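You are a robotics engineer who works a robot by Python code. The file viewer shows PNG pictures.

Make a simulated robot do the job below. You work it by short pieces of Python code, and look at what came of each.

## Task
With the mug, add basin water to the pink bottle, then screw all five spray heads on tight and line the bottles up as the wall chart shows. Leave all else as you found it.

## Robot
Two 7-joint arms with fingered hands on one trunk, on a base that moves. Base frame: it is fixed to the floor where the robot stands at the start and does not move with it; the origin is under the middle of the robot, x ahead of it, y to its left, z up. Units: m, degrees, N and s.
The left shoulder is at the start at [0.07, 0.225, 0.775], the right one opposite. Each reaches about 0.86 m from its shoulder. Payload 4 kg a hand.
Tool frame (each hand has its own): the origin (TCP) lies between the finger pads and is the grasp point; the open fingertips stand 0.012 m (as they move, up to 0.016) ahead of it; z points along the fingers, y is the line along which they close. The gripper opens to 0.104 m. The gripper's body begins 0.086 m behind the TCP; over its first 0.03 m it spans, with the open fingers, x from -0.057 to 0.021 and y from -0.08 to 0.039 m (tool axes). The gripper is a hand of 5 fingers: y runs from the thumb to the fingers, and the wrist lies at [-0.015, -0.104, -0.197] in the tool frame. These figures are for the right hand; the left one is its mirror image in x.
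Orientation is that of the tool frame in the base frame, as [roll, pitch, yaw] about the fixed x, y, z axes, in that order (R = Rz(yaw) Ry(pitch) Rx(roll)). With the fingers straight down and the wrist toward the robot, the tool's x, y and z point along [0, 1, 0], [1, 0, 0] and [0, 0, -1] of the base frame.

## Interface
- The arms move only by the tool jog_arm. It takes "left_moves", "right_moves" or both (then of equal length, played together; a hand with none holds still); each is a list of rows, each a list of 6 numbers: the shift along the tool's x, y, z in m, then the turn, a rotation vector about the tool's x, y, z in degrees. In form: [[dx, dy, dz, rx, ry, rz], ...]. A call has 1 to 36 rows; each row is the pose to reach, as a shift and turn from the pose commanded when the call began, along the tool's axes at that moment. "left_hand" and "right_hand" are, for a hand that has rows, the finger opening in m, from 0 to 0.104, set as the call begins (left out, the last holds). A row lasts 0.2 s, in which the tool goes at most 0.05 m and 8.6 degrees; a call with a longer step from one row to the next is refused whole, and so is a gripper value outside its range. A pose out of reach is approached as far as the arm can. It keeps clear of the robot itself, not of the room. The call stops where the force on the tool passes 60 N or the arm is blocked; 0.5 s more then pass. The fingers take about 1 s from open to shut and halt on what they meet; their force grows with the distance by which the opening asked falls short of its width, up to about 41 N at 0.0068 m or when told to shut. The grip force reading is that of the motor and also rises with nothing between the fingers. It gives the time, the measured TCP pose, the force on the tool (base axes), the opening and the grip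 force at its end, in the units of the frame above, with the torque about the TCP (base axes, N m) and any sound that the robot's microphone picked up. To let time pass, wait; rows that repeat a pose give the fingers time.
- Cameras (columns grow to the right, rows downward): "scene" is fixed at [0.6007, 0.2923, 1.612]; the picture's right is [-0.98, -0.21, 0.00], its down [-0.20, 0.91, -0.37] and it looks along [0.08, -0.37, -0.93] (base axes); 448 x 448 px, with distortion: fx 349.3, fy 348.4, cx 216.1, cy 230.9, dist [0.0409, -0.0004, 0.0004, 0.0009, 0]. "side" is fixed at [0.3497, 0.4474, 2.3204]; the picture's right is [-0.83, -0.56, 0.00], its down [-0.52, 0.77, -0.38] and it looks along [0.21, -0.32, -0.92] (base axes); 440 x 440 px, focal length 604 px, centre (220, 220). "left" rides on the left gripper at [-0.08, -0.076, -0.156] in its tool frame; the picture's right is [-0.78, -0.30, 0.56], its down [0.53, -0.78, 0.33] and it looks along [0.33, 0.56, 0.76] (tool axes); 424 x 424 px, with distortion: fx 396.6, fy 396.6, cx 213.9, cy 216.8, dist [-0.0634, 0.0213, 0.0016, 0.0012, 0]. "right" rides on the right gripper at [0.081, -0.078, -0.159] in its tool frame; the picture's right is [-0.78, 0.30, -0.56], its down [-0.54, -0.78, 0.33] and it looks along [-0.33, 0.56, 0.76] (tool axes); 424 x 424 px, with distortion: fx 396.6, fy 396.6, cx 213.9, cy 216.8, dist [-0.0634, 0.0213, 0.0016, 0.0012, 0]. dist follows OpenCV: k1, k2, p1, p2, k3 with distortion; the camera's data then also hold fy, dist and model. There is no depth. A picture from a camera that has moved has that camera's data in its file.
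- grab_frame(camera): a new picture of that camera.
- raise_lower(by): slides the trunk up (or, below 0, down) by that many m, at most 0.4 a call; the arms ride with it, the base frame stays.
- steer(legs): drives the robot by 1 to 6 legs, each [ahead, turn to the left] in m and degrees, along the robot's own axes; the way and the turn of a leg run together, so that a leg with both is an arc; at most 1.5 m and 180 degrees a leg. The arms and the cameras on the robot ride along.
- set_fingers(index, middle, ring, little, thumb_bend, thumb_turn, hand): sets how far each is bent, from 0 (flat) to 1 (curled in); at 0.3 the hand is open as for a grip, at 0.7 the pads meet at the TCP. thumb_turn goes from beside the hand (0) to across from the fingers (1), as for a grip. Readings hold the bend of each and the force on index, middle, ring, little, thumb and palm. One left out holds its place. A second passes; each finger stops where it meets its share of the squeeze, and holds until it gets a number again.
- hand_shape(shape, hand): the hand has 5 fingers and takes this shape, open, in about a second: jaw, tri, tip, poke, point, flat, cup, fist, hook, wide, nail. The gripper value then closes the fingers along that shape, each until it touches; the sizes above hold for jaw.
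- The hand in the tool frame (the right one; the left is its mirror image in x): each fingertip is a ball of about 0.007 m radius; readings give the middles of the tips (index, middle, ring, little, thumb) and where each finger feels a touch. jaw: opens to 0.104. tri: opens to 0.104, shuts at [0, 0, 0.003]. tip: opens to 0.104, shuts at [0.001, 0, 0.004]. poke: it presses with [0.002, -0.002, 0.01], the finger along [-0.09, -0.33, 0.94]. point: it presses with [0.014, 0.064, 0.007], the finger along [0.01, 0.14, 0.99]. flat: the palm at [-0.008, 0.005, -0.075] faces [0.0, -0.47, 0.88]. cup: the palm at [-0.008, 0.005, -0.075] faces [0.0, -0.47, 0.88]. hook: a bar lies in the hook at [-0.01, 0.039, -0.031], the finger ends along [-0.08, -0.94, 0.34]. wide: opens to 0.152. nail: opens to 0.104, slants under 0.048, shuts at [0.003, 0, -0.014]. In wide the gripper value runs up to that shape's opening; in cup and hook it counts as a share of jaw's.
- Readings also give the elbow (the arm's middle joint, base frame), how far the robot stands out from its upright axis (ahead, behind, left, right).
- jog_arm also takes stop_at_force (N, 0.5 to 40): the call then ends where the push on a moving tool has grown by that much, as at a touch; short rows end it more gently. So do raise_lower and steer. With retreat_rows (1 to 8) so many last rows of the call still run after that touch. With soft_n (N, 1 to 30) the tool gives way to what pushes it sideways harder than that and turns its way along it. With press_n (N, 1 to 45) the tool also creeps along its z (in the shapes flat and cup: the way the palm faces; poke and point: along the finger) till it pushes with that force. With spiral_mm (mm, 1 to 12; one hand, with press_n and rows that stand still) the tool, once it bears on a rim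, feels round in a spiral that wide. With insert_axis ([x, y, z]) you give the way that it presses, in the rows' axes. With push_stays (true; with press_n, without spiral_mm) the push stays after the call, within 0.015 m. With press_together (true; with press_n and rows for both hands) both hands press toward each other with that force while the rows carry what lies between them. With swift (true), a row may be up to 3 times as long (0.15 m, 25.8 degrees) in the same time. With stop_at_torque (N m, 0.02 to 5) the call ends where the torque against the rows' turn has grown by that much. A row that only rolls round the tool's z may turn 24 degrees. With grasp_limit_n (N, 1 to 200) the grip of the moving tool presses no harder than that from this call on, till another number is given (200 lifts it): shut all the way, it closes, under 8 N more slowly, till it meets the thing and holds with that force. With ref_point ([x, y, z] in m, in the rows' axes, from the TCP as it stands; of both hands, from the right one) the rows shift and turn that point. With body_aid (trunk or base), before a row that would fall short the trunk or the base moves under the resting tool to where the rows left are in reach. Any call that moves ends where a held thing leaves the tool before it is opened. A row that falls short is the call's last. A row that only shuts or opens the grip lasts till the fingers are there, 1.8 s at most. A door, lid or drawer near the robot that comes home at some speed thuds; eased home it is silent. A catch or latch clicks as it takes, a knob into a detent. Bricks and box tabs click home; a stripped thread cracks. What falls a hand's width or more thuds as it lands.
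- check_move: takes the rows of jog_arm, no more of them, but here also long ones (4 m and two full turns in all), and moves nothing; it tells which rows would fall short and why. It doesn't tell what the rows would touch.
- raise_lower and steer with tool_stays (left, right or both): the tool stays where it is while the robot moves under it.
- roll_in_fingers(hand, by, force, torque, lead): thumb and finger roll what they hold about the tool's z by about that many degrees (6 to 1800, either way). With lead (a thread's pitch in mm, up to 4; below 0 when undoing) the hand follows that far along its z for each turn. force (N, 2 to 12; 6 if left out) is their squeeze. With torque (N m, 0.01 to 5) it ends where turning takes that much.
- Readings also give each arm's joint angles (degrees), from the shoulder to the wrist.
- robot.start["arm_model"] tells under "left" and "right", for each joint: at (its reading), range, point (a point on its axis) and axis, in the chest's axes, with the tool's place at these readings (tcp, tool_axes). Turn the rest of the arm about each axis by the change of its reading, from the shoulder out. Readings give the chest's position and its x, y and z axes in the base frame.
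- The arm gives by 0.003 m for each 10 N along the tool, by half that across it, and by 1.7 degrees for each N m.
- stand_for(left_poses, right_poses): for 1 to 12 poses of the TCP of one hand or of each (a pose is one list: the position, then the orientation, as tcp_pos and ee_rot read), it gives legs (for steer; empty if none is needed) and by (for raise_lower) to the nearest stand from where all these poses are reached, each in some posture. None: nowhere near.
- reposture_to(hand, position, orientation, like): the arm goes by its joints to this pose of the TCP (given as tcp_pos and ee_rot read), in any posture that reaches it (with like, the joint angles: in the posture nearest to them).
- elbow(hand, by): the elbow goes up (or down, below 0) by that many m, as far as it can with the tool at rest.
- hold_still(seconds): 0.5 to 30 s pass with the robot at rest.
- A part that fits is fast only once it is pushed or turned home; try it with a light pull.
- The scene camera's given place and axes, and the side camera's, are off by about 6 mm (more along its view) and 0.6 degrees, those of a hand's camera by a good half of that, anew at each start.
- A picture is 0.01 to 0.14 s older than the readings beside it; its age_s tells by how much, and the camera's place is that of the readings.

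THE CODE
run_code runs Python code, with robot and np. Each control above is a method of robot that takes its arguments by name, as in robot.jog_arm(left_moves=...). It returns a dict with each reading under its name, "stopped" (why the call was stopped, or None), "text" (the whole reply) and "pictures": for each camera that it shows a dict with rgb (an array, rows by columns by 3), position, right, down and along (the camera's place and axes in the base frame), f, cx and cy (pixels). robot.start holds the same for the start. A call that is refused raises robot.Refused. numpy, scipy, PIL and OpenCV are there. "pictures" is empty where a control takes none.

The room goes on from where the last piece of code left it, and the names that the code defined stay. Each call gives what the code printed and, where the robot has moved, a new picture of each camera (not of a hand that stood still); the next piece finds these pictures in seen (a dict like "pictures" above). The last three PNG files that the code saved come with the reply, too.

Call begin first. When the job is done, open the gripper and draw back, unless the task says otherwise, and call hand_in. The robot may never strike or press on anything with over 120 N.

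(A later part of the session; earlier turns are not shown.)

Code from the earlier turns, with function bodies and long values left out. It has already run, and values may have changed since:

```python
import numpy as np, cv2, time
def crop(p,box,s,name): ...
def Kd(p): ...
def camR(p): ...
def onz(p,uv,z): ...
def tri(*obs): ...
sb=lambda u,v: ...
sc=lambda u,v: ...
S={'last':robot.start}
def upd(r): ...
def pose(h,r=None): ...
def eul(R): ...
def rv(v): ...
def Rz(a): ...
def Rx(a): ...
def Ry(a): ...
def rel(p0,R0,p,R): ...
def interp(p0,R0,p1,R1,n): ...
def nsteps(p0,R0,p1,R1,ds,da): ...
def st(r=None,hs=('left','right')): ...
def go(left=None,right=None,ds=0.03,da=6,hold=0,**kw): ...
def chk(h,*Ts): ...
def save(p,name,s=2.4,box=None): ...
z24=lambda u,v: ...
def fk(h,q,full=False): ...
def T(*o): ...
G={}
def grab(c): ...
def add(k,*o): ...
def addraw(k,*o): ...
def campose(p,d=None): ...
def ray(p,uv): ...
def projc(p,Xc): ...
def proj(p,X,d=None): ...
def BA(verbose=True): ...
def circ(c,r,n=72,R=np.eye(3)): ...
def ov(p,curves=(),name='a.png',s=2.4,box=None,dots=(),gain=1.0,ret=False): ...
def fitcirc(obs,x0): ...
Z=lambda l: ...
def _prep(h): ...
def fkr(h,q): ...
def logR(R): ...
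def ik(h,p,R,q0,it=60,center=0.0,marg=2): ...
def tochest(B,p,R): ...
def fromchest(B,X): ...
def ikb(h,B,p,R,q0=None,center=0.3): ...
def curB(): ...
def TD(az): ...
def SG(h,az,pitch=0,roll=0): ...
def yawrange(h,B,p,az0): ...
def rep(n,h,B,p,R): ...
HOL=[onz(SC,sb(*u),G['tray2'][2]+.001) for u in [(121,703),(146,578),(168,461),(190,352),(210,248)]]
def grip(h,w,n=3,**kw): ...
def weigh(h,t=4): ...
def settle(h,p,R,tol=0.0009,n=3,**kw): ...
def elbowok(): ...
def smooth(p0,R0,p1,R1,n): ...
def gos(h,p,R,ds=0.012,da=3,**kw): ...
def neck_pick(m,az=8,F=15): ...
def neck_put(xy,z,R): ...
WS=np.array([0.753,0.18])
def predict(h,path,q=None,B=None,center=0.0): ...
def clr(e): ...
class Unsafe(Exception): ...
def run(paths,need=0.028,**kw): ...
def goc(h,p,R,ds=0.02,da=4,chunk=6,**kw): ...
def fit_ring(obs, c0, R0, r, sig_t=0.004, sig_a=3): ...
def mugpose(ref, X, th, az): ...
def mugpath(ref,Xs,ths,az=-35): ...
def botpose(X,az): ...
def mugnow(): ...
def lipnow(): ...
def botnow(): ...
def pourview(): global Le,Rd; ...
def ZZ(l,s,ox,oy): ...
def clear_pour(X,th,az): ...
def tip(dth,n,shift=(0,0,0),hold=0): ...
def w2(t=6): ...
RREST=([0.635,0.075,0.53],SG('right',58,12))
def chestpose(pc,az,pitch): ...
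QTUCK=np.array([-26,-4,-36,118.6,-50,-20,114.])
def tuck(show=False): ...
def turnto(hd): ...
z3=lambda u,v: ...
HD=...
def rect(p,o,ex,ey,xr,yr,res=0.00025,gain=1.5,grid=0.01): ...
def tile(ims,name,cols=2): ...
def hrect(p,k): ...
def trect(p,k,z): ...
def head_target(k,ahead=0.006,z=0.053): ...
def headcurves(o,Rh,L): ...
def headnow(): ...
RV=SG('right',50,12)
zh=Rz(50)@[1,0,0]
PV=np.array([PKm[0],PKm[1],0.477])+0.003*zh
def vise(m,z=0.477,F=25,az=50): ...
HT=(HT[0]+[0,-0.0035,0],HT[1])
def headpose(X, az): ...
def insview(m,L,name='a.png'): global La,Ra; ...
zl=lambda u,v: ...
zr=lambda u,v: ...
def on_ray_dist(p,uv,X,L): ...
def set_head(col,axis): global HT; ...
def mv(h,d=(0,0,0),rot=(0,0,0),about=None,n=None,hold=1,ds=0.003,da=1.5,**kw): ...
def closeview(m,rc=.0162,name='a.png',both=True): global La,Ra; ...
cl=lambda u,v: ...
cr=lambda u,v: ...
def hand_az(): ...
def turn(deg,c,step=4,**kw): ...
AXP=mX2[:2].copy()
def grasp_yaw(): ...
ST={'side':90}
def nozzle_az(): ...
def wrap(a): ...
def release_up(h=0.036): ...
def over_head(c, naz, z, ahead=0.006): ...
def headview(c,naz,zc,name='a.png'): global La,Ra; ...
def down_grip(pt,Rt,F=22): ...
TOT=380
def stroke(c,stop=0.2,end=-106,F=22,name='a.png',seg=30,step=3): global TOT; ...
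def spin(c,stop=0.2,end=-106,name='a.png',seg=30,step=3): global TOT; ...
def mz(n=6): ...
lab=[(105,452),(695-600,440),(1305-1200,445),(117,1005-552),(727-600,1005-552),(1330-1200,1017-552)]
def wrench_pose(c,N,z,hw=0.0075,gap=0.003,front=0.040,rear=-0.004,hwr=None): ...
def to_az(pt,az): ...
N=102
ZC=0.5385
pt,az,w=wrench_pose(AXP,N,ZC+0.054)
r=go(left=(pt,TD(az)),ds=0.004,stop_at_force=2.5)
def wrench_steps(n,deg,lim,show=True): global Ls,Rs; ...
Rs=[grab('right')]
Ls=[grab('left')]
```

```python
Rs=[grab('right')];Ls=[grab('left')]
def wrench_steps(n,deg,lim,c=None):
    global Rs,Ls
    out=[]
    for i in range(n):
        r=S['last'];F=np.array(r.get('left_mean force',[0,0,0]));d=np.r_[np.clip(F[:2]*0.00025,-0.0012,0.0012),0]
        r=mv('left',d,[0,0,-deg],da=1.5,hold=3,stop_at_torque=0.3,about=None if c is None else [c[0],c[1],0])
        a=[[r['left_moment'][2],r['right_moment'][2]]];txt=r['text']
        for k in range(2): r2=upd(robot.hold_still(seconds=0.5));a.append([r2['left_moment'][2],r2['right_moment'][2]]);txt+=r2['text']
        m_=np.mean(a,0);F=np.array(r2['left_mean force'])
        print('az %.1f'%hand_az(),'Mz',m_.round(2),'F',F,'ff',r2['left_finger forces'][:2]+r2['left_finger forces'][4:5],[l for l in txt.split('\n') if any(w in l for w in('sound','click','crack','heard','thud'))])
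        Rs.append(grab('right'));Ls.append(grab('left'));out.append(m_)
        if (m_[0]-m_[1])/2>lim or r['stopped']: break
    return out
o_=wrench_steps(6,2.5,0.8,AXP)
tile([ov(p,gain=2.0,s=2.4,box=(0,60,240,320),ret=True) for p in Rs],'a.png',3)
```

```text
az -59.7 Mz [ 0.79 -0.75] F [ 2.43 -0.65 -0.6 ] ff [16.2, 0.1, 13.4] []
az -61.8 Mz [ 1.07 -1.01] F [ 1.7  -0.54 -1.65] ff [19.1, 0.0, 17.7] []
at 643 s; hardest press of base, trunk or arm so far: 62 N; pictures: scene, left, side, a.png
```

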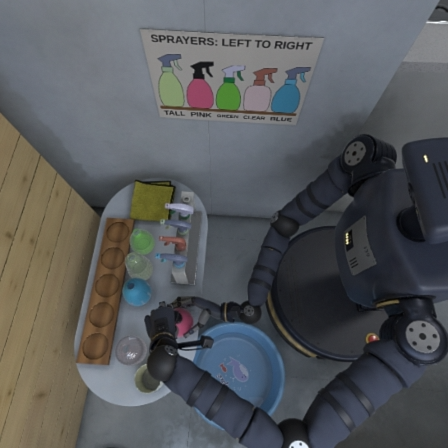

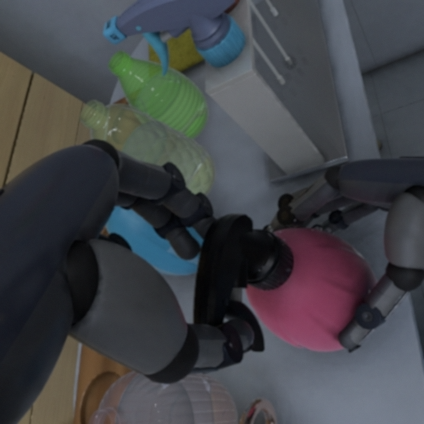

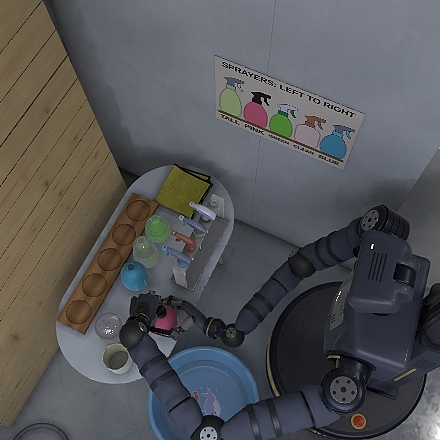

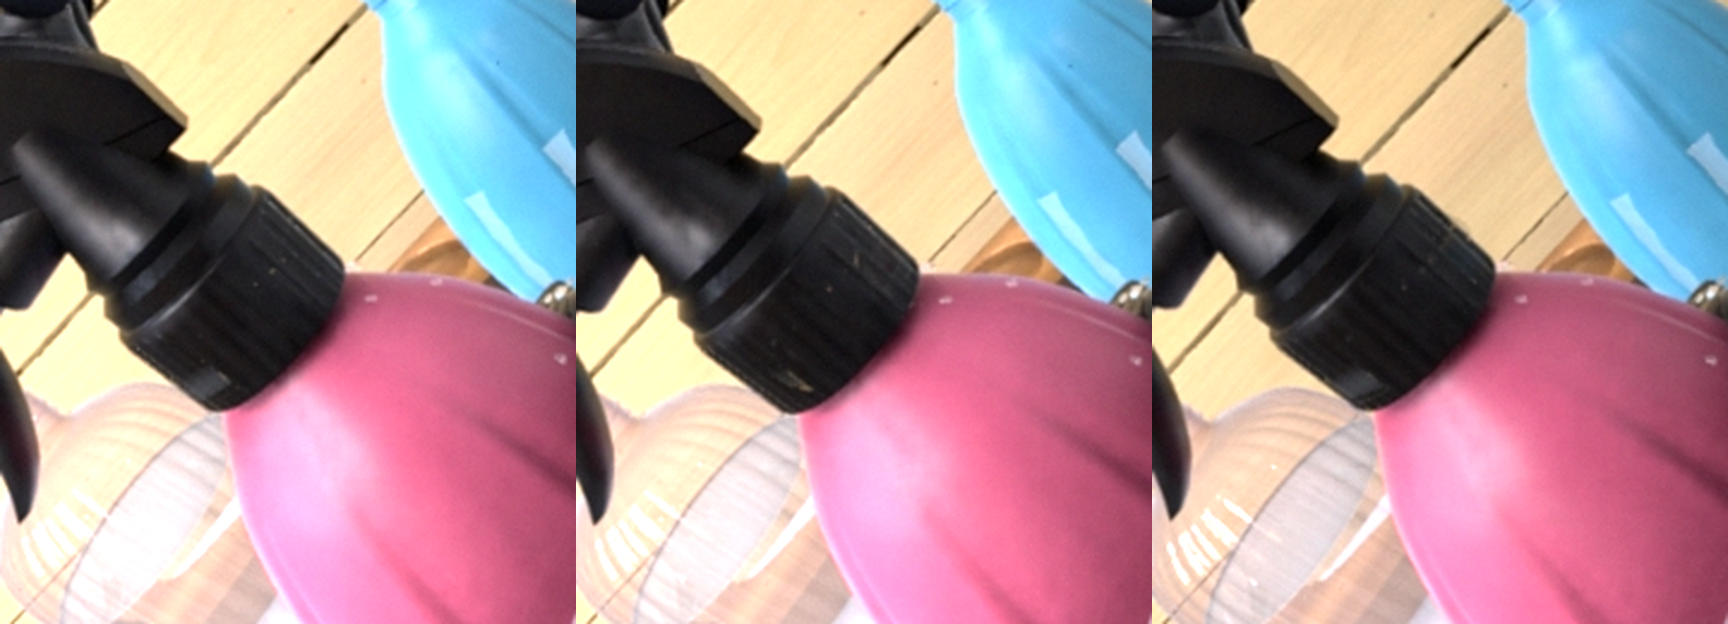

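```python
print(HD);print(G);print(HOL);print(ST,TOT,AXP,ZC,WS,QTUCK,RREST,PV,RV,zh,HT)
st()
```

```text
{'blue': {'a': array([0.786 , 0.0183]), 'nz': array([0.8439, 0.0274, 0.6304]), 'L': 0.12, 'az': np.float64(8.96878643037056)}, 'clear': {'a': array([ 0.794 , -0.0351]), 'nz': array([ 0.8492, -0.0265,  0.631 ]), 'L': 0.113, 'az': np.float64(8.88619808477175)}, 'tall': {'a': array([ 0.8015, -0.088 ]), 'nz': array([ 0.8592, -0.079 ,  0.6313]), 'L': 0.141, 'az': np.float64(8.892634501323123)}, 'green': {'a': array([ 0.8097, -0.141 ]), 'nz': array([ 0.8604, -0.134 ,  0.6301]), 'L': 0.115, 'az': np.float64(7.843968131766725)}, 'pink': {'a': array([ 0.8175, -0.1938]), 'nz': array([ 0.8735, -0.1869,  0.6303]), 'L': 0.12, 'az': np.float64(7.123520149005633)}}
{'pink': array([0.8968, 0.2092, 0.5558]), 'blue': array([0.9136, 0.1173, 0.5546]), 'tall': array([0.9338, 0.0352, 0.5737]), 'green': array([ 0.952 , -0.0554,  0.5471]), 'clear': array([0.875 , 0.2946, 0.5399]), 'mug': array([0.7836, 0.172 , 0.5078]), 'tray2': array([1.0401, 0.3661, 0.4261]), 'tray1': array([ 1.1133, -0.1265,  0.4291]), 'rackc': array([0.7407, 0.0431, 0.4158]), 'racktop': array([0.8012, 0.0529, 0.5688]), 'nzblue': array([0.8439, 0.0274, 0.6304]), 'tipblue': array([0.7857, 0.0183, 0.4495]), 'tipcop': array([ 0.7944, -0.0351,  0.4566]), 'tiptall': array([ 0.8015, -0.088 ,  0.428 ]), 'tipwhite': array([ 0.7367, -0.0973,  0.6005]), 'tipblack': array([ 1.326 , -0.5863, -0.5563]), 'nzcop': array([ 0.8492, -0.0265,  0.631 ]), 'nztall': array([ 0.8592, -0.079 ,  0.6313]), 'fish': array([0.5812, 0.2801, 0.0162]), 'eye': array([0.4976, 0.297 , 0.023 ]), 'rackc2': array([ 0.7797, -0.2288,  0.4235]), 'knotA': array([1.215 , 0.0646, 0.6323]), 'knotB': array([1.1992, 0.1967, 0.6631]), 'knotC': array([1.1987, 0.2047, 0.6415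]), 'knotD': array([1.2068, 0.0715, 0.5398]), 'blackobj': array([0.8141, 0.3229, 0.0318]), 'foot': array([ 0.8043, -0.2094, -0.0094]), 'knotE': array([1.2191, 0.0855, 0.7307]), 'tray4': array([ 1.0192, -0.1453,  0.4185]), 'nzwhite': array([ 0.8604, -0.134 ,  0.6301]), 'nzblack': array([ 0.8735, -0.1869,  0.6303])}
[array([1.0019, 0.3062, 0.4281]), array([1.0159, 0.2092, 0.4281]), array([1.0309, 0.1121, 0.4281]), array([1.0443, 0.0155, 0.4281]), array([ 1.0587, -0.0824,  0.4281])]
{'side': 90} 439.0982546634823 [0.7541 0.1811] 0.5385 [0.753 0.18 ] [-26.   -4.  -36.  118.6 -50.  -20.  114. ] ([0.635, 0.075, 0.53], array([[ 0.1102,  0.848 ,  0.5183],
       [ 0.1763, -0.5299,  0.8295],
       [ 0.9781,  0.    , -0.2079]])) [0.7549 0.1853 0.477 ] [[ 0.1336  0.766   0.6287]
 [ 0.1593 -0.6428  0.7493]
 [ 0.9781  0.     -0.2079]] [0.6428 0.766  0.    ] (array([-0.0014, -0.0036,  0.0556]), array([[ 0.9991, -0.0021, -0.0417],
       [-0.0023, -1.    , -0.0046],
       [-0.0416,  0.0047, -0.9991]]))
left p [0.7598 0.2024 0.5925] rot [179.8, -0.2, 28.2] F [0.9, -1.7, -1.9] M [-0.04, -0.19, 1.12] w 0.042 ff [19.1, 0.0, 0.1, 0.1, 17.7, 0.0] q [83.7, 38.9, -84.1, 74.7, 111.3, -63.5, -47.8] elb [0.4258, 0.3921, 0.7878]
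right p [0.754  0.1845 0.4772] rot [177.9, -77.6, 49.9] F [-0.8, 0.6, 0.9] M [-0.16, -0.01, -1.04] w 0.0634 ff [20.4, 12.6, 7.2, 0.0, 41.7, 0.1] q [31.1, -7.3, -69.8, 67.7, -54.5, -70.4, 172.6] elb [0.4855, -0.1933, 0.5451]
t 642.6 base [0.2082, -0.1023, 15.2] chest [0.2096, -0.0993, 0.8163]
at 643 s; hardest press of base, trunk or arm so far: 62 N; pictures: none, as the robot has not moved
```

```python
r=mv('left',[0,0,0],[0,0,5],about=[AXP[0],AXP[1],0],da=1.5,hold=2); st(hs=['left'])
r=mv('left',[0,0,0],[0,0,10],da=2,hold=2); st()
```

```text
left p [0.7583 0.2029 0.592 ] rot [179.5, -0.1, 32.7] F [1.2, -0.6, -2.0] M [-0.1, -0.19, 0.82] w 0.0416 ff [15.3, 0.0, 0.1, 0.1, 13.7, 0.0] q [83.7, 40.6, -84.7, 77.9, 109.0, -60.4, -41.8] elb [0.4163, 0.3977, 0.7868]
t 644.3 base [0.2082, -0.1023, 15.2] chest [0.2095, -0.0993, 0.8163]
left p [0.7561 0.2022 0.5919] rot [179.9, 0.2, 41.5] F [0.0, -0.8, -0.6] M [0.0, -0.03, 0.03] w 0.0378 ff [1.5, 0.0, 0.1, 0.0, 0.9, 0.1] q [85.5, 42.5, -87.4, 82.7, 103.7, -55.7, -28.8] elb [0.4107, 0.4034, 0.7969]
right p [0.7523 0.1839 0.4776] rot [178.7, -77.7, 50.9] F [1.5, 1.6, 1.9] M [-0.01, 0.04, -0.04] w 0.0641 ff [21.0, 13.1, 7.0, 0.1, 42.2, 0.0] q [31.2, -6.3, -69.9, 68.9, -54.0, -68.8, 172.2] elb [0.4916, -0.2019, 0.5413]
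t 646.2 base [0.2082, -0.1023, 15.2] chest [0.2089, -0.1, 0.8147]
at 646 s; hardest press of base, trunk or arm so far: 62 N; pictures: scene, left, side
```

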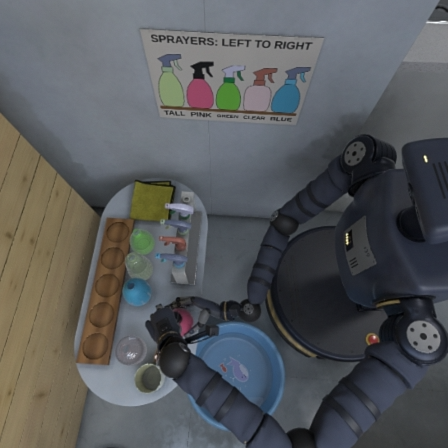

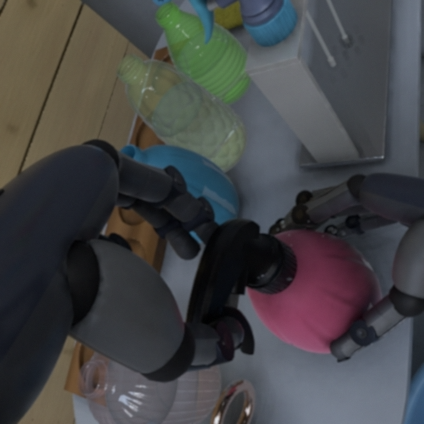

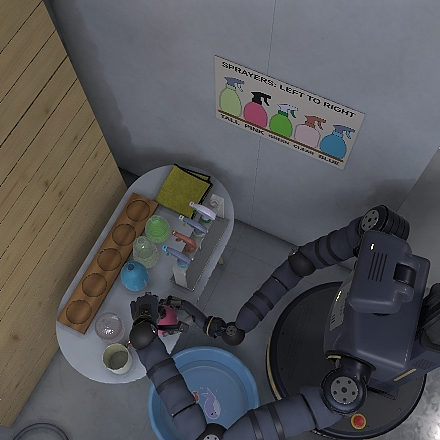

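```python
r=mv('left',[0,0,0],[0,0,4],da=2,hold=1); st(hs=['left'])
r=mv('left',[0,0,0.037],ds=0.006,stop_at_force=3); st(hs=['left'])
headview(AXP,92,ZC)
```

```text
left p [0.7568 0.2027 0.5925] rot [-179.9, 0.2, 45.4] F [0.7, 0.9, -0.1] M [0.02, 0.01, 0.02] w 0.041 ff [0.1, 0.0, 0.0, 0.0, 0.1, 0.0] q [86.0, 43.3, -88.3, 84.8, 100.9, -54.0, -22.9] elb [0.4041, 0.4079, 0.7982]
t 647.0 base [0.2082, -0.1023, 15.2] chest [0.2087, -0.1, 0.8147]
left p [0.7559 0.2032 0.6297] rot [-180.0, 0.1, 45.3] F [0.7, 0.2, 0.0] M [-0.02, 0.04, 0.01] w 0.0416 ff [0.1, 0.0, 0.0, 0.0, 0.0, 0.0] q [89.3, 43.3, -87.4, 84.8, 102.5, -57.3, -22.1] elb [0.4045, 0.4075, 0.8136]
t 649.0 base [0.2082, -0.1023, 15.2] chest [0.2092, -0.1001, 0.8184]
at 649 s; hardest press of base, trunk or arm so far: 62 N; pictures: scene, left, side, a.png
```

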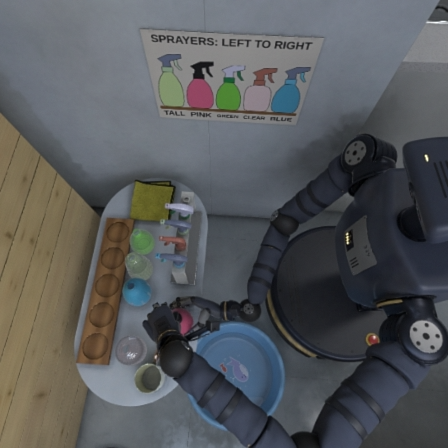

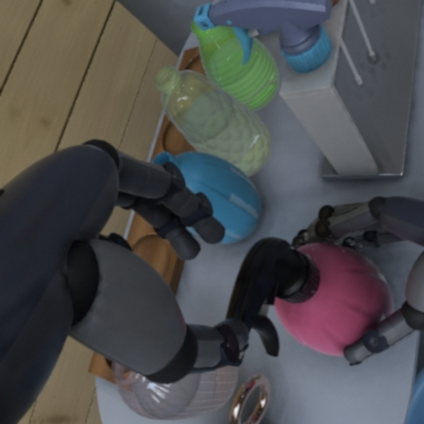

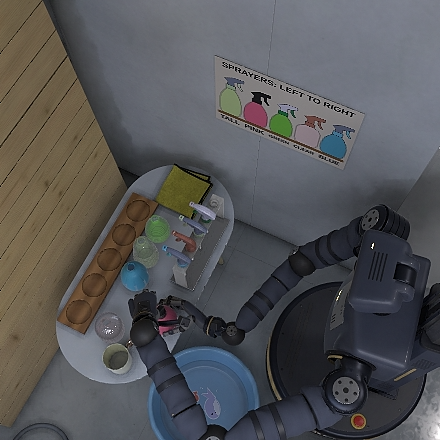

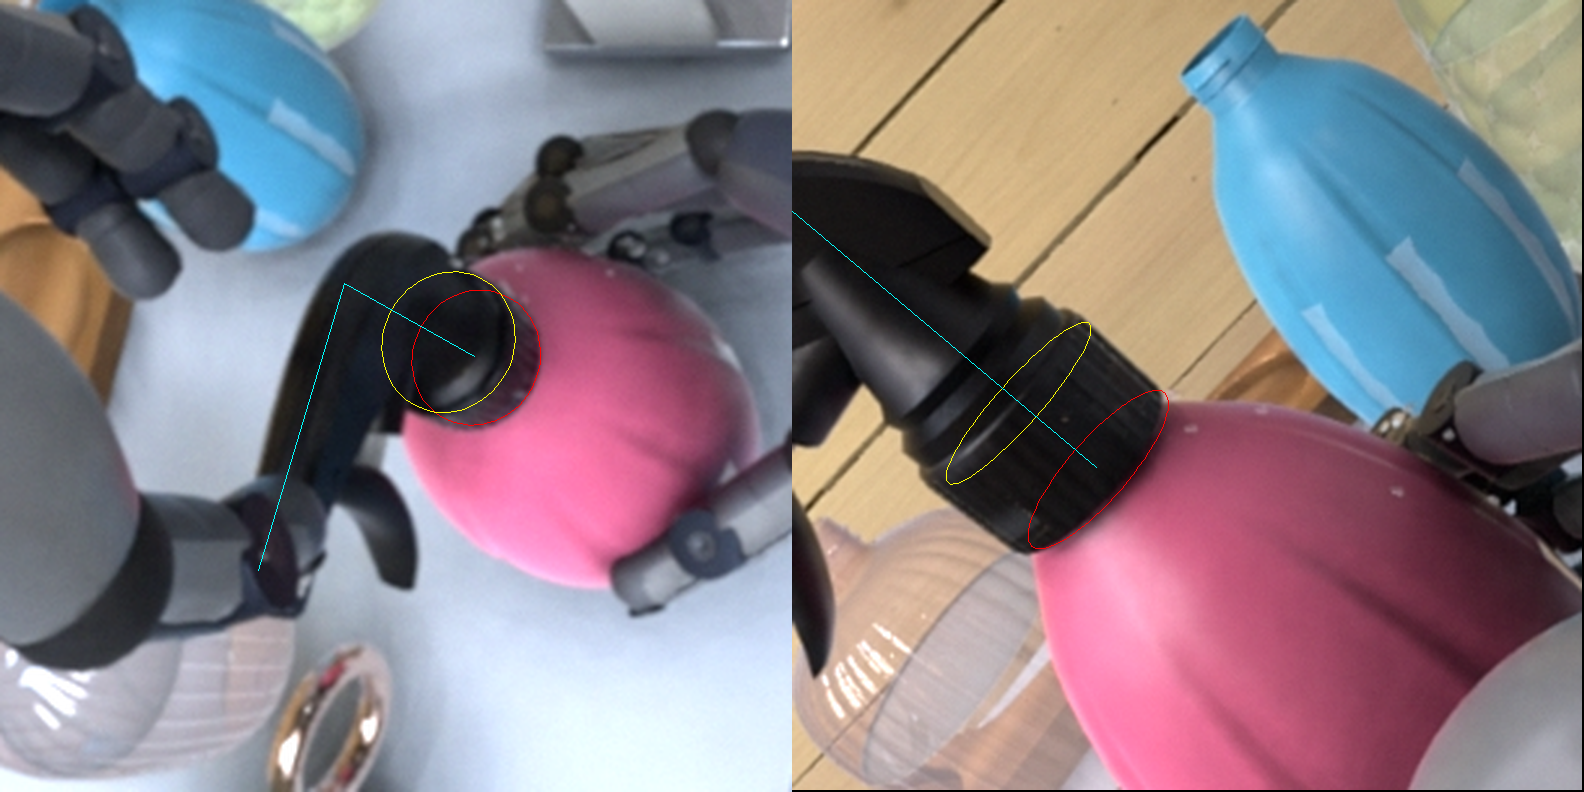

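```python
def unvise():
    grip('right',0.104,n=5,grasp_limit_n=200)
    p,R=pose('right');zh=Rz(50)@[1,0,0]
    r=go(right=(p-0.06*zh+[0,0,0.004],R),ds=0.008,stop_at_force=3)
    if r['stopped']: raise RuntimeError('touch')
    goc('right',*RREST,chunk=4)
    r=upd(robot.elbow(hand='right',by=-0.08));st(hs=['right'])
unvise()
tuck(show=True)
print(S['last']['left_fingertips'])
```

```text
right w 0.1032 f 0.1 [0.0, 0.0, 0.0, 0.1, 0.1, 0.0] F [0.8, -0.6, 1.0] M [0.0, 0.02, 0.01] tips [[0.0059, 0.0565, 0.0031], [-0.011, 0.059, 0.0044], [-0.0276, 0.0591, -0.0015], [-0.0426, 0.0587, -0.0203], [-0.0009, -0.0597, 0.002]]
right p [0.6358 0.0753 0.5309] rot [-178.5, -78.1, 56.5] F [0.0, 0.3, -0.2] M [0.0, -0.03, -0.02] w 0.1032 ff [0.1, 0.0, 0.0, 0.0, 0.0, 0.0] q [4.8, 10.9, -61.1, 113.5, -60.4, -63.5, 149.5] elb [0.3891, -0.3314, 0.4926]
t 656.9 base [0.2082, -0.1023, 15.2] chest [0.2085, -0.0995, 0.8151]
[0.635  0.0763 0.5298] [ 0.3826 -0.3323  0.4898] 0.075
[0.6186 0.089  0.5247] [ 0.3458 -0.3255  0.4859] 0.088
[0.6049 0.0954 0.5222] [ 0.3087 -0.3189  0.4862] 0.1
[0.5941 0.0952 0.5211] [ 0.2718 -0.3123  0.491 ] 0.113
[0.5859 0.0883 0.5202] [ 0.2357 -0.3057  0.4999] 0.127
[0.5795 0.0749 0.5184] [ 0.201  -0.2988  0.5129] 0.141
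right p [0.5789 0.0753 0.52  ] rot [174.1, -78.6, 77.4] F [0.4, 0.3, 0.6] M [-0.02, -0.01, -0.01] w 0.1032 ff [0.1, 0.1, 0.0, 0.0, 0.1, 0.1] q [-23.2, -0.2, -39.1, 118.7, -55.0, -24.0, 122.4] elb [0.2188, -0.3159, 0.5052]
t 658.5 base [0.2082, -0.1023, 15.2] chest [0.2084, -0.0996, 0.8154]
[[-0.0091, 0.0281, 0.004], [0.0089, 0.0285, 0.0029], [0.0247, -0.0076, -0.0564], [0.036, -0.008, -0.0626], [0.0003, -0.028, 0.0026]]
at 658 s; hardest press of base, trunk or arm so far: 62 N; pictures: scene, right, side
```

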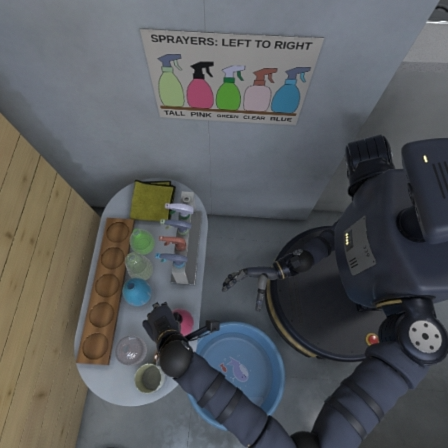

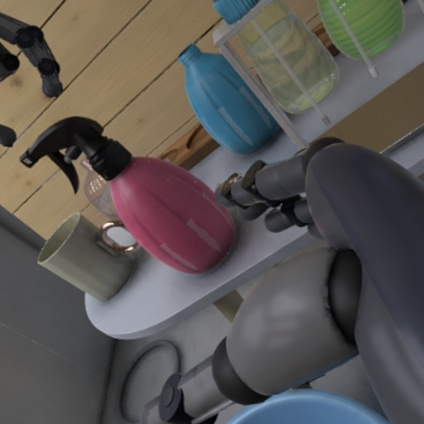

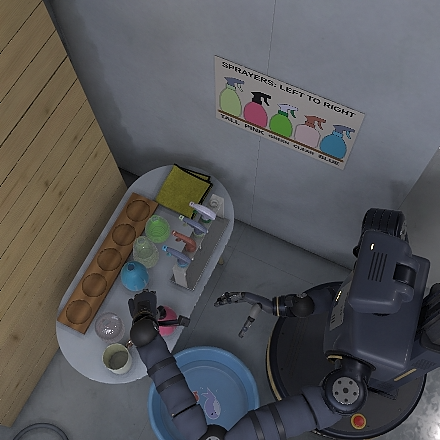

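```python
grip('left',0.036)
pt,Rt=over_head(AXP,92,ZC+0.054+0.036,ahead=0.004);print(ST,hand_az())
La=grab('left');Ra=grab('right');cs=headcurves(np.r_[AXP[:2],ZC],Rz(92),0.0)
tile([ov(La,cs,gain=1.8,s=3,box=(140,160,404,424),ret=True),ov(Ra,cs,gain=1.5,s=3,box=(0,60,264,324),ret=True)],'a.png')
B=curB()
for hd in (-10,-15,-20,-25,-30):
    Bh=[B[0],B[1],hd,B[3]]
    print(hd,[ (ikb('left',Bh,np.r_[h[:2],z],TD(8))[1]) for h in HOL for z in (0.59,0.77)], ikb('left',Bh,np.r_[AXP[:2],0.77],TD(8))[1])
```

```text
left w 0.0355 f 0.1 [0.0, 0.1, 0.1, 0.0, 0.1, 0.0] F [0.2, 0.2, -0.2] M [0.03, 0.0, -0.02] tips [[-0.0081, 0.0256, 0.0029], [0.0095, 0.0255, 0.0041], [0.0247, -0.0076, -0.0564], [0.036, -0.008, -0.0626], [0.0003, -0.0265, 0.0033]]
settled left [-0.0002 -0.0004  0.0015] [-0.   0.   0.2]
{'side': 90} 2.199999999999996
-10 [np.True_, np.True_, np.True_, np.True_, np.True_, np.True_, np.True_, np.False_, np.False_, np.False_] True
-15 [np.True_, np.True_, np.True_, np.True_, np.True_, np.True_, np.True_, np.True_, np.False_, np.False_] True
-20 [np.True_, np.True_, np.True_, np.True_, np.True_, np.True_, np.True_, np.True_, np.True_, np.False_] True
-25 [np.True_, np.True_, np.True_, np.True_, np.True_, np.True_, np.True_, np.True_, np.True_, np.True_] True
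-30 [np.True_, np.True_, np.True_, np.True_, np.True_, np.True_, np.True_, np.True_, np.True_, np.True_] True
at 663 s; hardest press of base, trunk or arm so far: 62 N; pictures: scene, left, side, a.png
```

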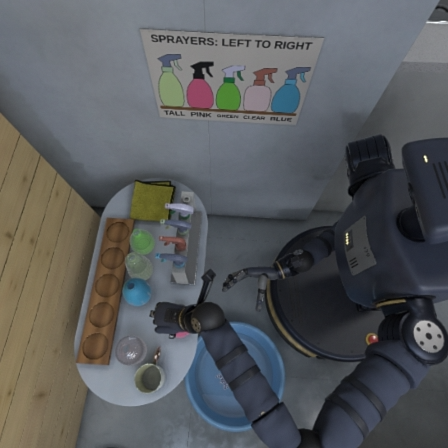

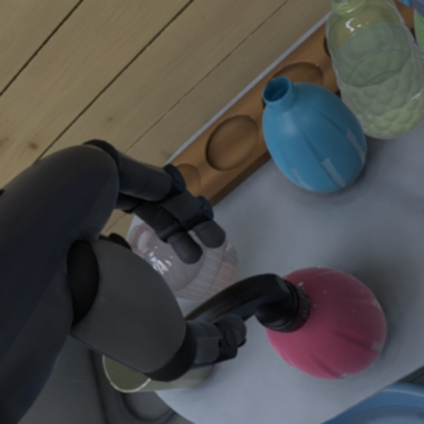

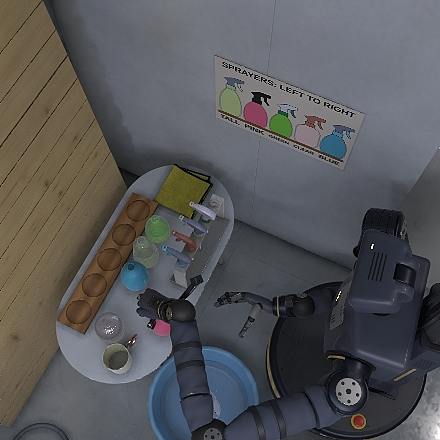

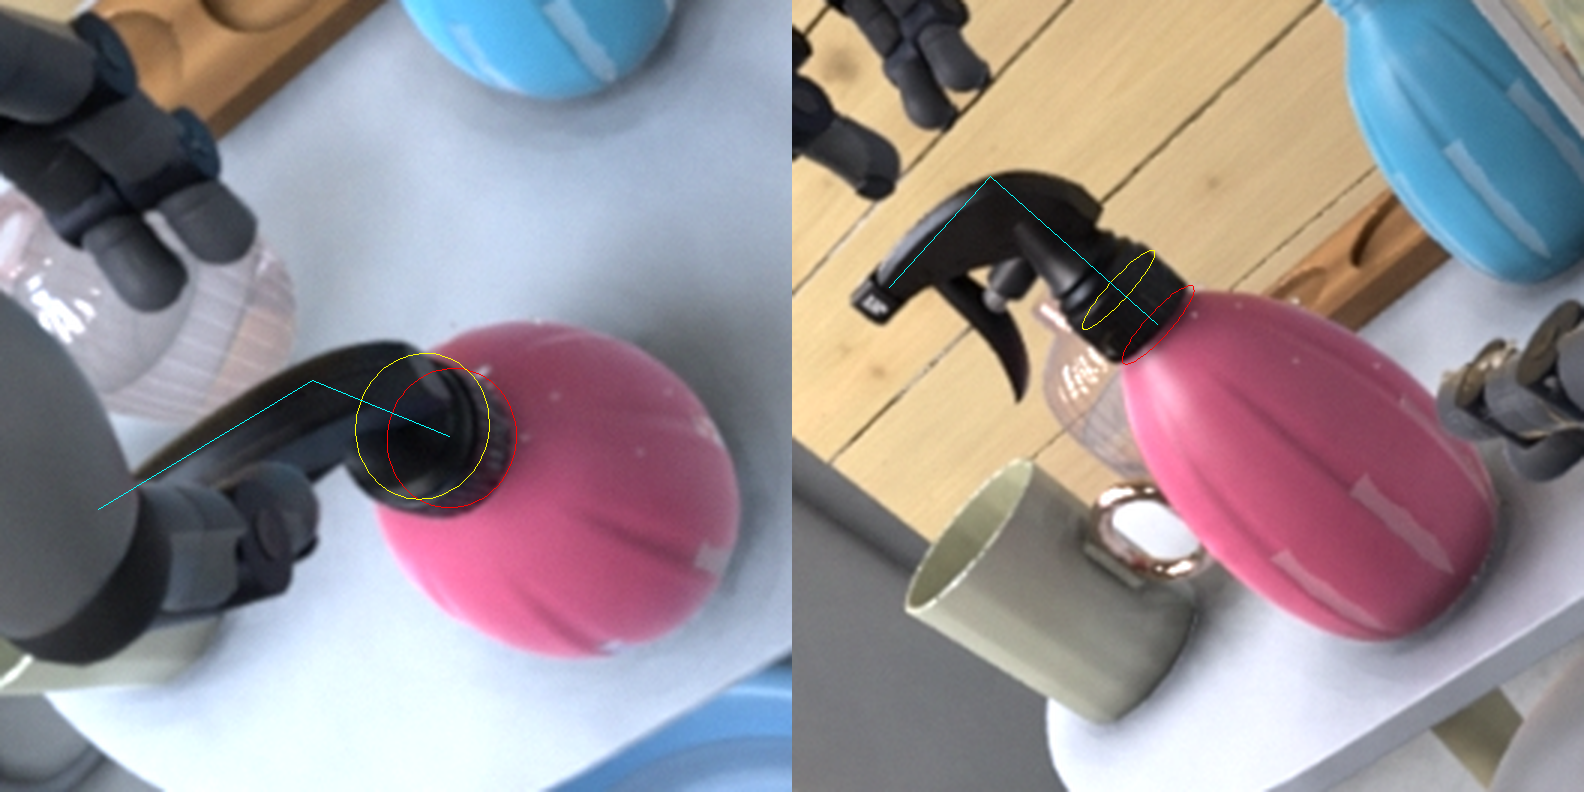

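```python
AXP=np.array([0.7537,0.1832])
pt,Rt=over_head(AXP,92,ZC+0.054+0.036,ahead=0.004)
down_grip(pt,Rt,F=25)
r=mv('left',[0,0,0.008],ds=0.002,hold=2); weigh('left',2); st(hs=['left'])
La=grab('left');Ra=grab('right');cs=headcurves(np.r_[AXP[:2],ZC+0.008],Rz(92),0.126)
tile([ov(La,cs,gain=1.8,s=3,box=(140,160,404,424),ret=True),ov(Ra,cs,gain=1.5,s=3,box=(0,60,264,324),ret=True)],'a.png')
```

```text
settled left [ 0.0006 -0.0005  0.0008] [-0.   0.1 -0.3]
left w 0.0077 f 24.5 [11.5, 11.1, 0.1, 0.0, 22.0, 0.1] F [1.7, -0.5, -0.5] M [-0.04, -0.03, 0.01] tips [[-0.0083, 0.0113, 0.0032], [0.0088, 0.0091, 0.0023], [0.0255, -0.004, -0.0651], [0.0372, -0.0069, -0.0704], [-0.0001, -0.0119, 0.0028]]
left mean F [0.01, 0.07, -3.78] M [0.02, -0.02, 0.03] ff [11.0, 11.6, 0.0, 0.0, 22.3, 0.0]
left p [0.7552 0.1874 0.6005] rot [179.8, 0.0, 92.1] F [0.6, 0.3, -4.2] M [0.02, -0.02, 0.03] w 0.0074 ff [11.0, 11.6, 0.0, 0.0, 22.3, 0.0] q [93.9, 41.3, -98.7, 101.4, 61.0, -59.8, 56.7] elb [0.4116, 0.401, 0.8319]
t 673.8 base [0.2082, -0.1023, 15.2] chest [0.2084, -0.0992, 0.8171]
at 674 s; hardest press of base, trunk or arm so far: 62 N; pictures: scene, left, side, a.png
```

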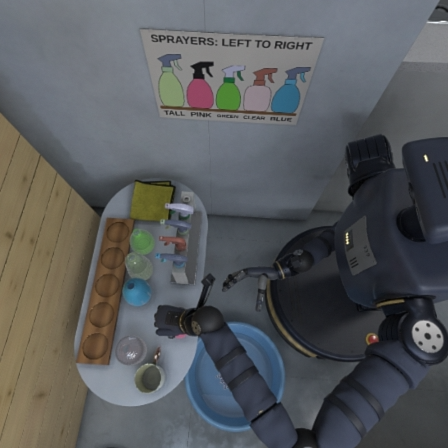

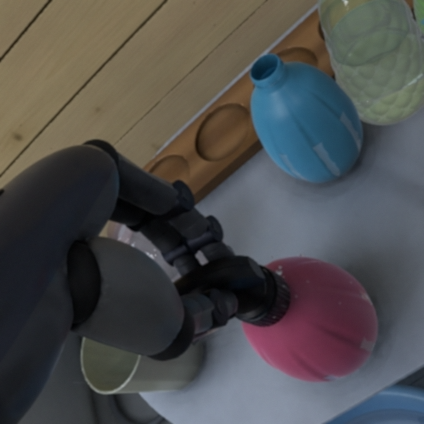

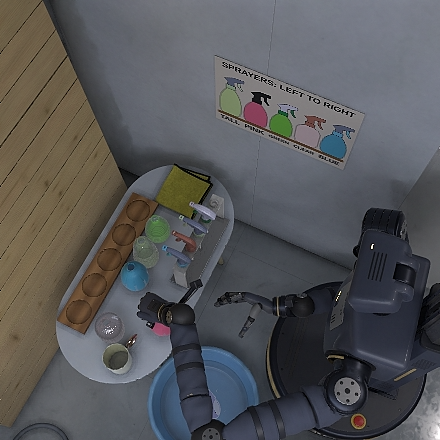

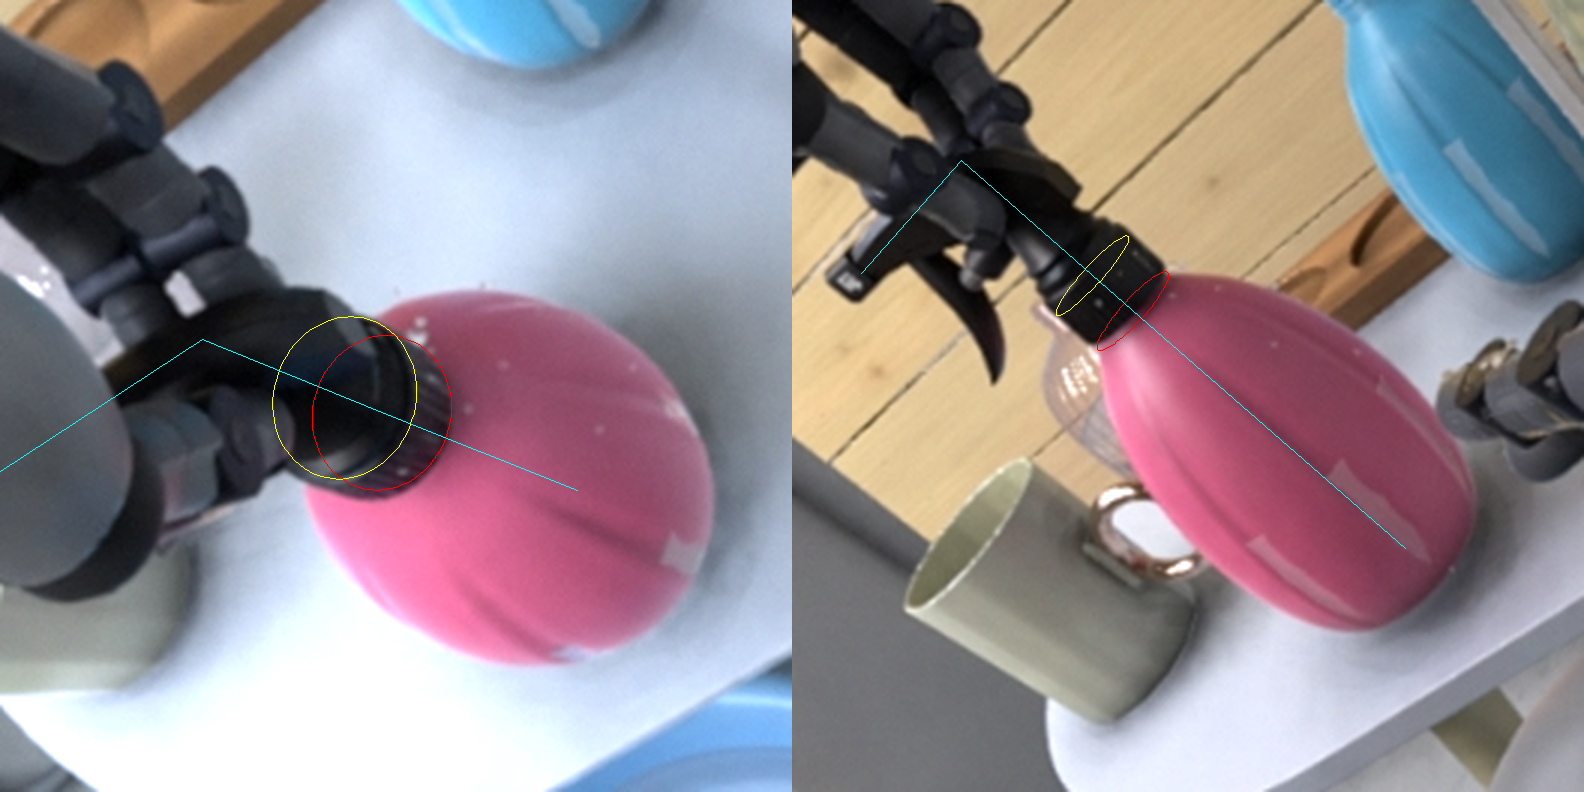

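```python
r=mv('left',[0,0,0],[0,0,-100],about=[AXP[0],AXP[1],0],da=4,hold=1)
r=mv('left',[0,0,-0.013],ds=0.0015,stop_at_force=2.5); st(hs=['left'])
naz=nozzle_az();print('naz',naz)
p0=release_up()
pt,Rt=over_head(AXP,naz,ZC+0.054+0.036,ahead=0.004);print(ST,hand_az())
La=grab('left');Ra=grab('right');cs=headcurves(np.r_[AXP[:2],ZC],Rz(naz),0.126)
tile([ov(La,cs,gain=1.8,s=3,box=(140,160,404,424),ret=True),ov(Ra,cs,gain=1.5,s=3,box=(0,60,264,324),ret=True)],'a.png')
```

```text
STOPPED: stopped in row 8 (left hand): the force on the tool changed by as much as was asked; the commanded pose now lies on the row's line, as far along as the tool got
left p [0.7575 0.1807 0.5919] rot [179.7, -0.3, -7.5] F [0.2, -0.5, -2.8] M [0.01, -0.01, 0.02] w 0.0067 ff [10.7, 11.6, 0.1, 0.1, 21.6, 0.0] q [83.4, 25.5, -81.5, 54.4, 118.9, -87.2, -85.0] elb [0.4758, 0.3354, 0.7871]
t 681.3 base [0.2082, -0.1023, 15.2] chest [0.2082, -0.0998, 0.8185]
naz -5.255828237608824
left w 0.0359 f 0.0 [0.1, 0.0, 0.0, 0.0, 0.1, 0.0] F [-0.6, -0.7, 0.9] M [-0.03, 0.0, 0.0] tips [[-0.009, 0.0248, 0.0035], [0.0083, 0.0252, 0.0027], [0.0248, -0.0068, -0.0546], [0.0359, -0.0077, -0.0618], [0.0012, -0.0263, 0.003]]
settled left [0.0002 0.0001 0.0001] [ 0.1  0.1 -0.3]
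{'side': -90} 84.3998254669862
at 692 s; hardest press of base, trunk or arm so far: 62 N; pictures: scene, left, side, a.png
```

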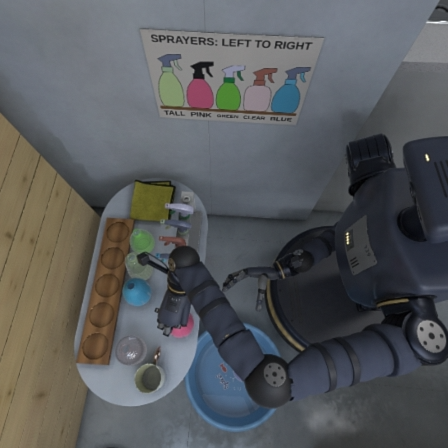

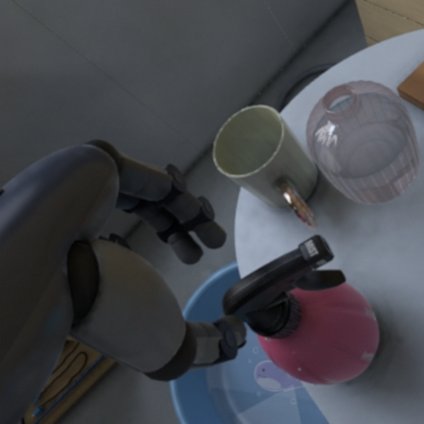

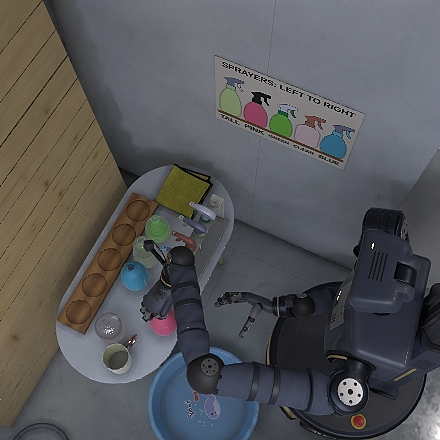

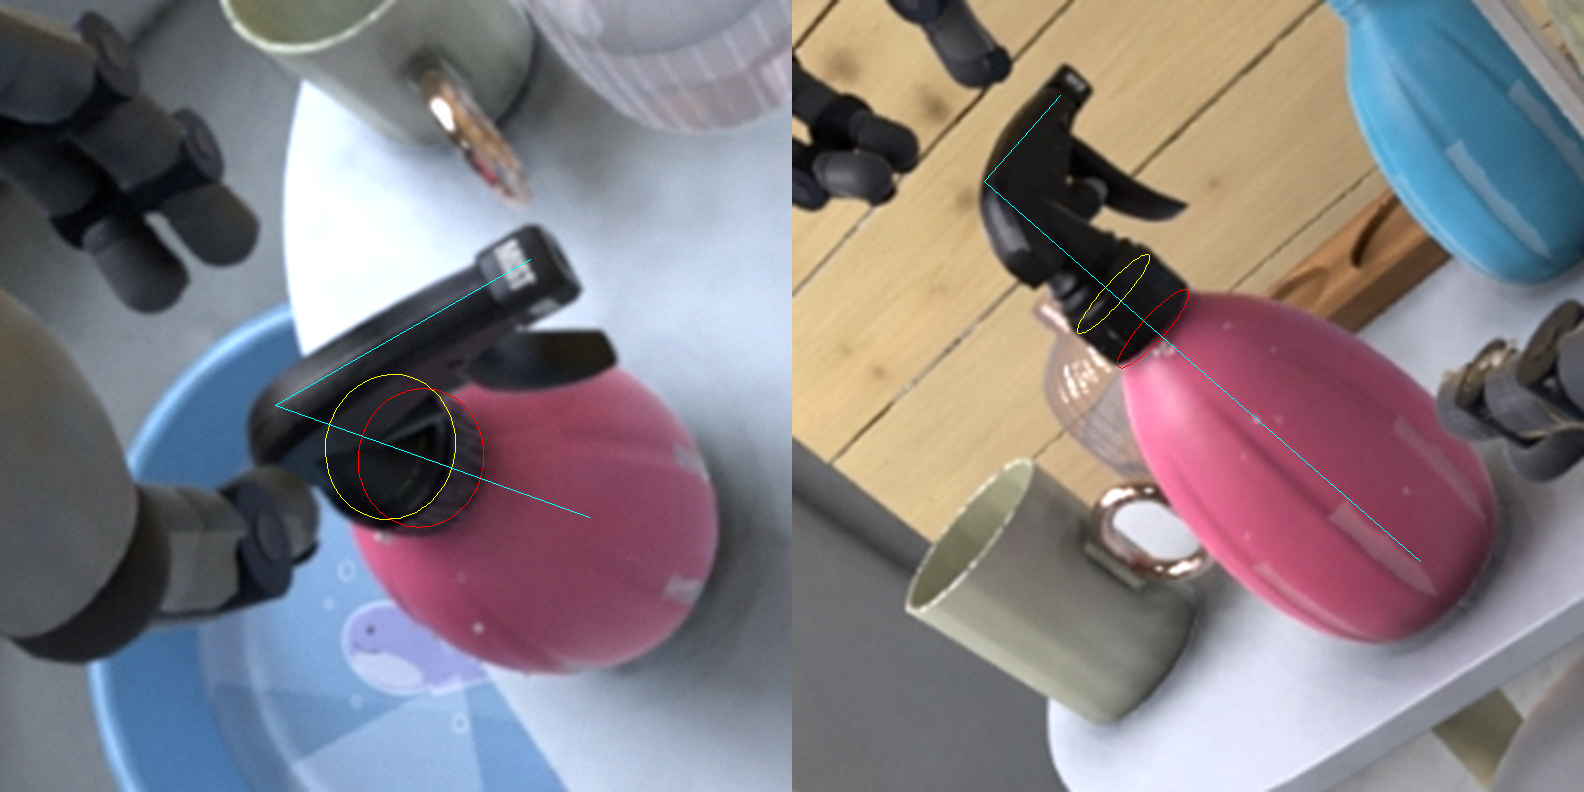

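```python
pt,Rt=over_head(AXP,naz,ZC+0.054+0.036,ahead=0.005)
down_grip(pt,Rt,F=28)
p,R=pose('left');BH=(R.T@(np.r_[AXP[:2],0.412]-p),R.T@Rz(naz))   # bottle's foot in tool frame
r=mv('left',[0,0,0.012],ds=0.002,hold=1)
r=mv('left',[0,0,0],[0,0,8-hand_az()],about=[AXP[0],AXP[1],0],da=4,hold=1); weigh('left',1); st(hs=['left'])
def botnow2():
    p,R=pose('left');return p+R@BH[0],R@BH[1]
La=grab('left');Ra=grab('right');Sa=grab('scene')
o,Rb=botnow2();cs=[circ(h,0.04) for h in HOL]+[np.array([o,o+Rb@[0,0,.19],o+Rb@[0.055,0,.19]])]
tile([ov(La,cs,gain=1.8,s=2,ret=True),ov(Ra,cs,gain=1.5,s=2,ret=True)],'a.png')
ov(Sa,cs,'b.png',s=5,box=(50,190,230,410),gain=1.3)
```

```text
settled left [ 0.0004 -0.     -0.0003] [ 0.2 -0.   0.2]
left w 0.0079 f 28.0 [15.5, 11.8, 0.0, 0.0, 27.0, 0.0] F [-1.4, -0.4, 0.3] M [-0.01, -0.04, 0.0] tips [[-0.0077, 0.0113, 0.0026], [0.0152, 0.0082, 0.0032], [0.0243, -0.0072, -0.0604], [0.0364, -0.0084, -0.0658], [-0.0009, -0.0121, 0.0029]]
left mean F [-0.16, -0.09, -3.86] M [-0.01, -0.02, -0.01] ff [12.4, 14.7, 0.0, 0.1, 27.1, 0.0]
left p [0.7536 0.1795 0.6053] rot [179.6, 0.5, 97.8] F [0.4, -0.5, -3.2] M [-0.01, -0.02, -0.01] w 0.0069 ff [12.4, 14.7, 0.0, 0.1, 27.1, 0.0] q [101.6, 38.2, -108.3, 102.6, 61.5, -58.6, 68.7] elb [0.4243, 0.3877, 0.8681]
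t 704.5 base [0.2082, -0.1023, 15.2] chest [0.2085, -0.1, 0.8173]
at 705 s; hardest press of base, trunk or arm so far: 62 N; pictures: scene, left, side, a.png, b.png
```

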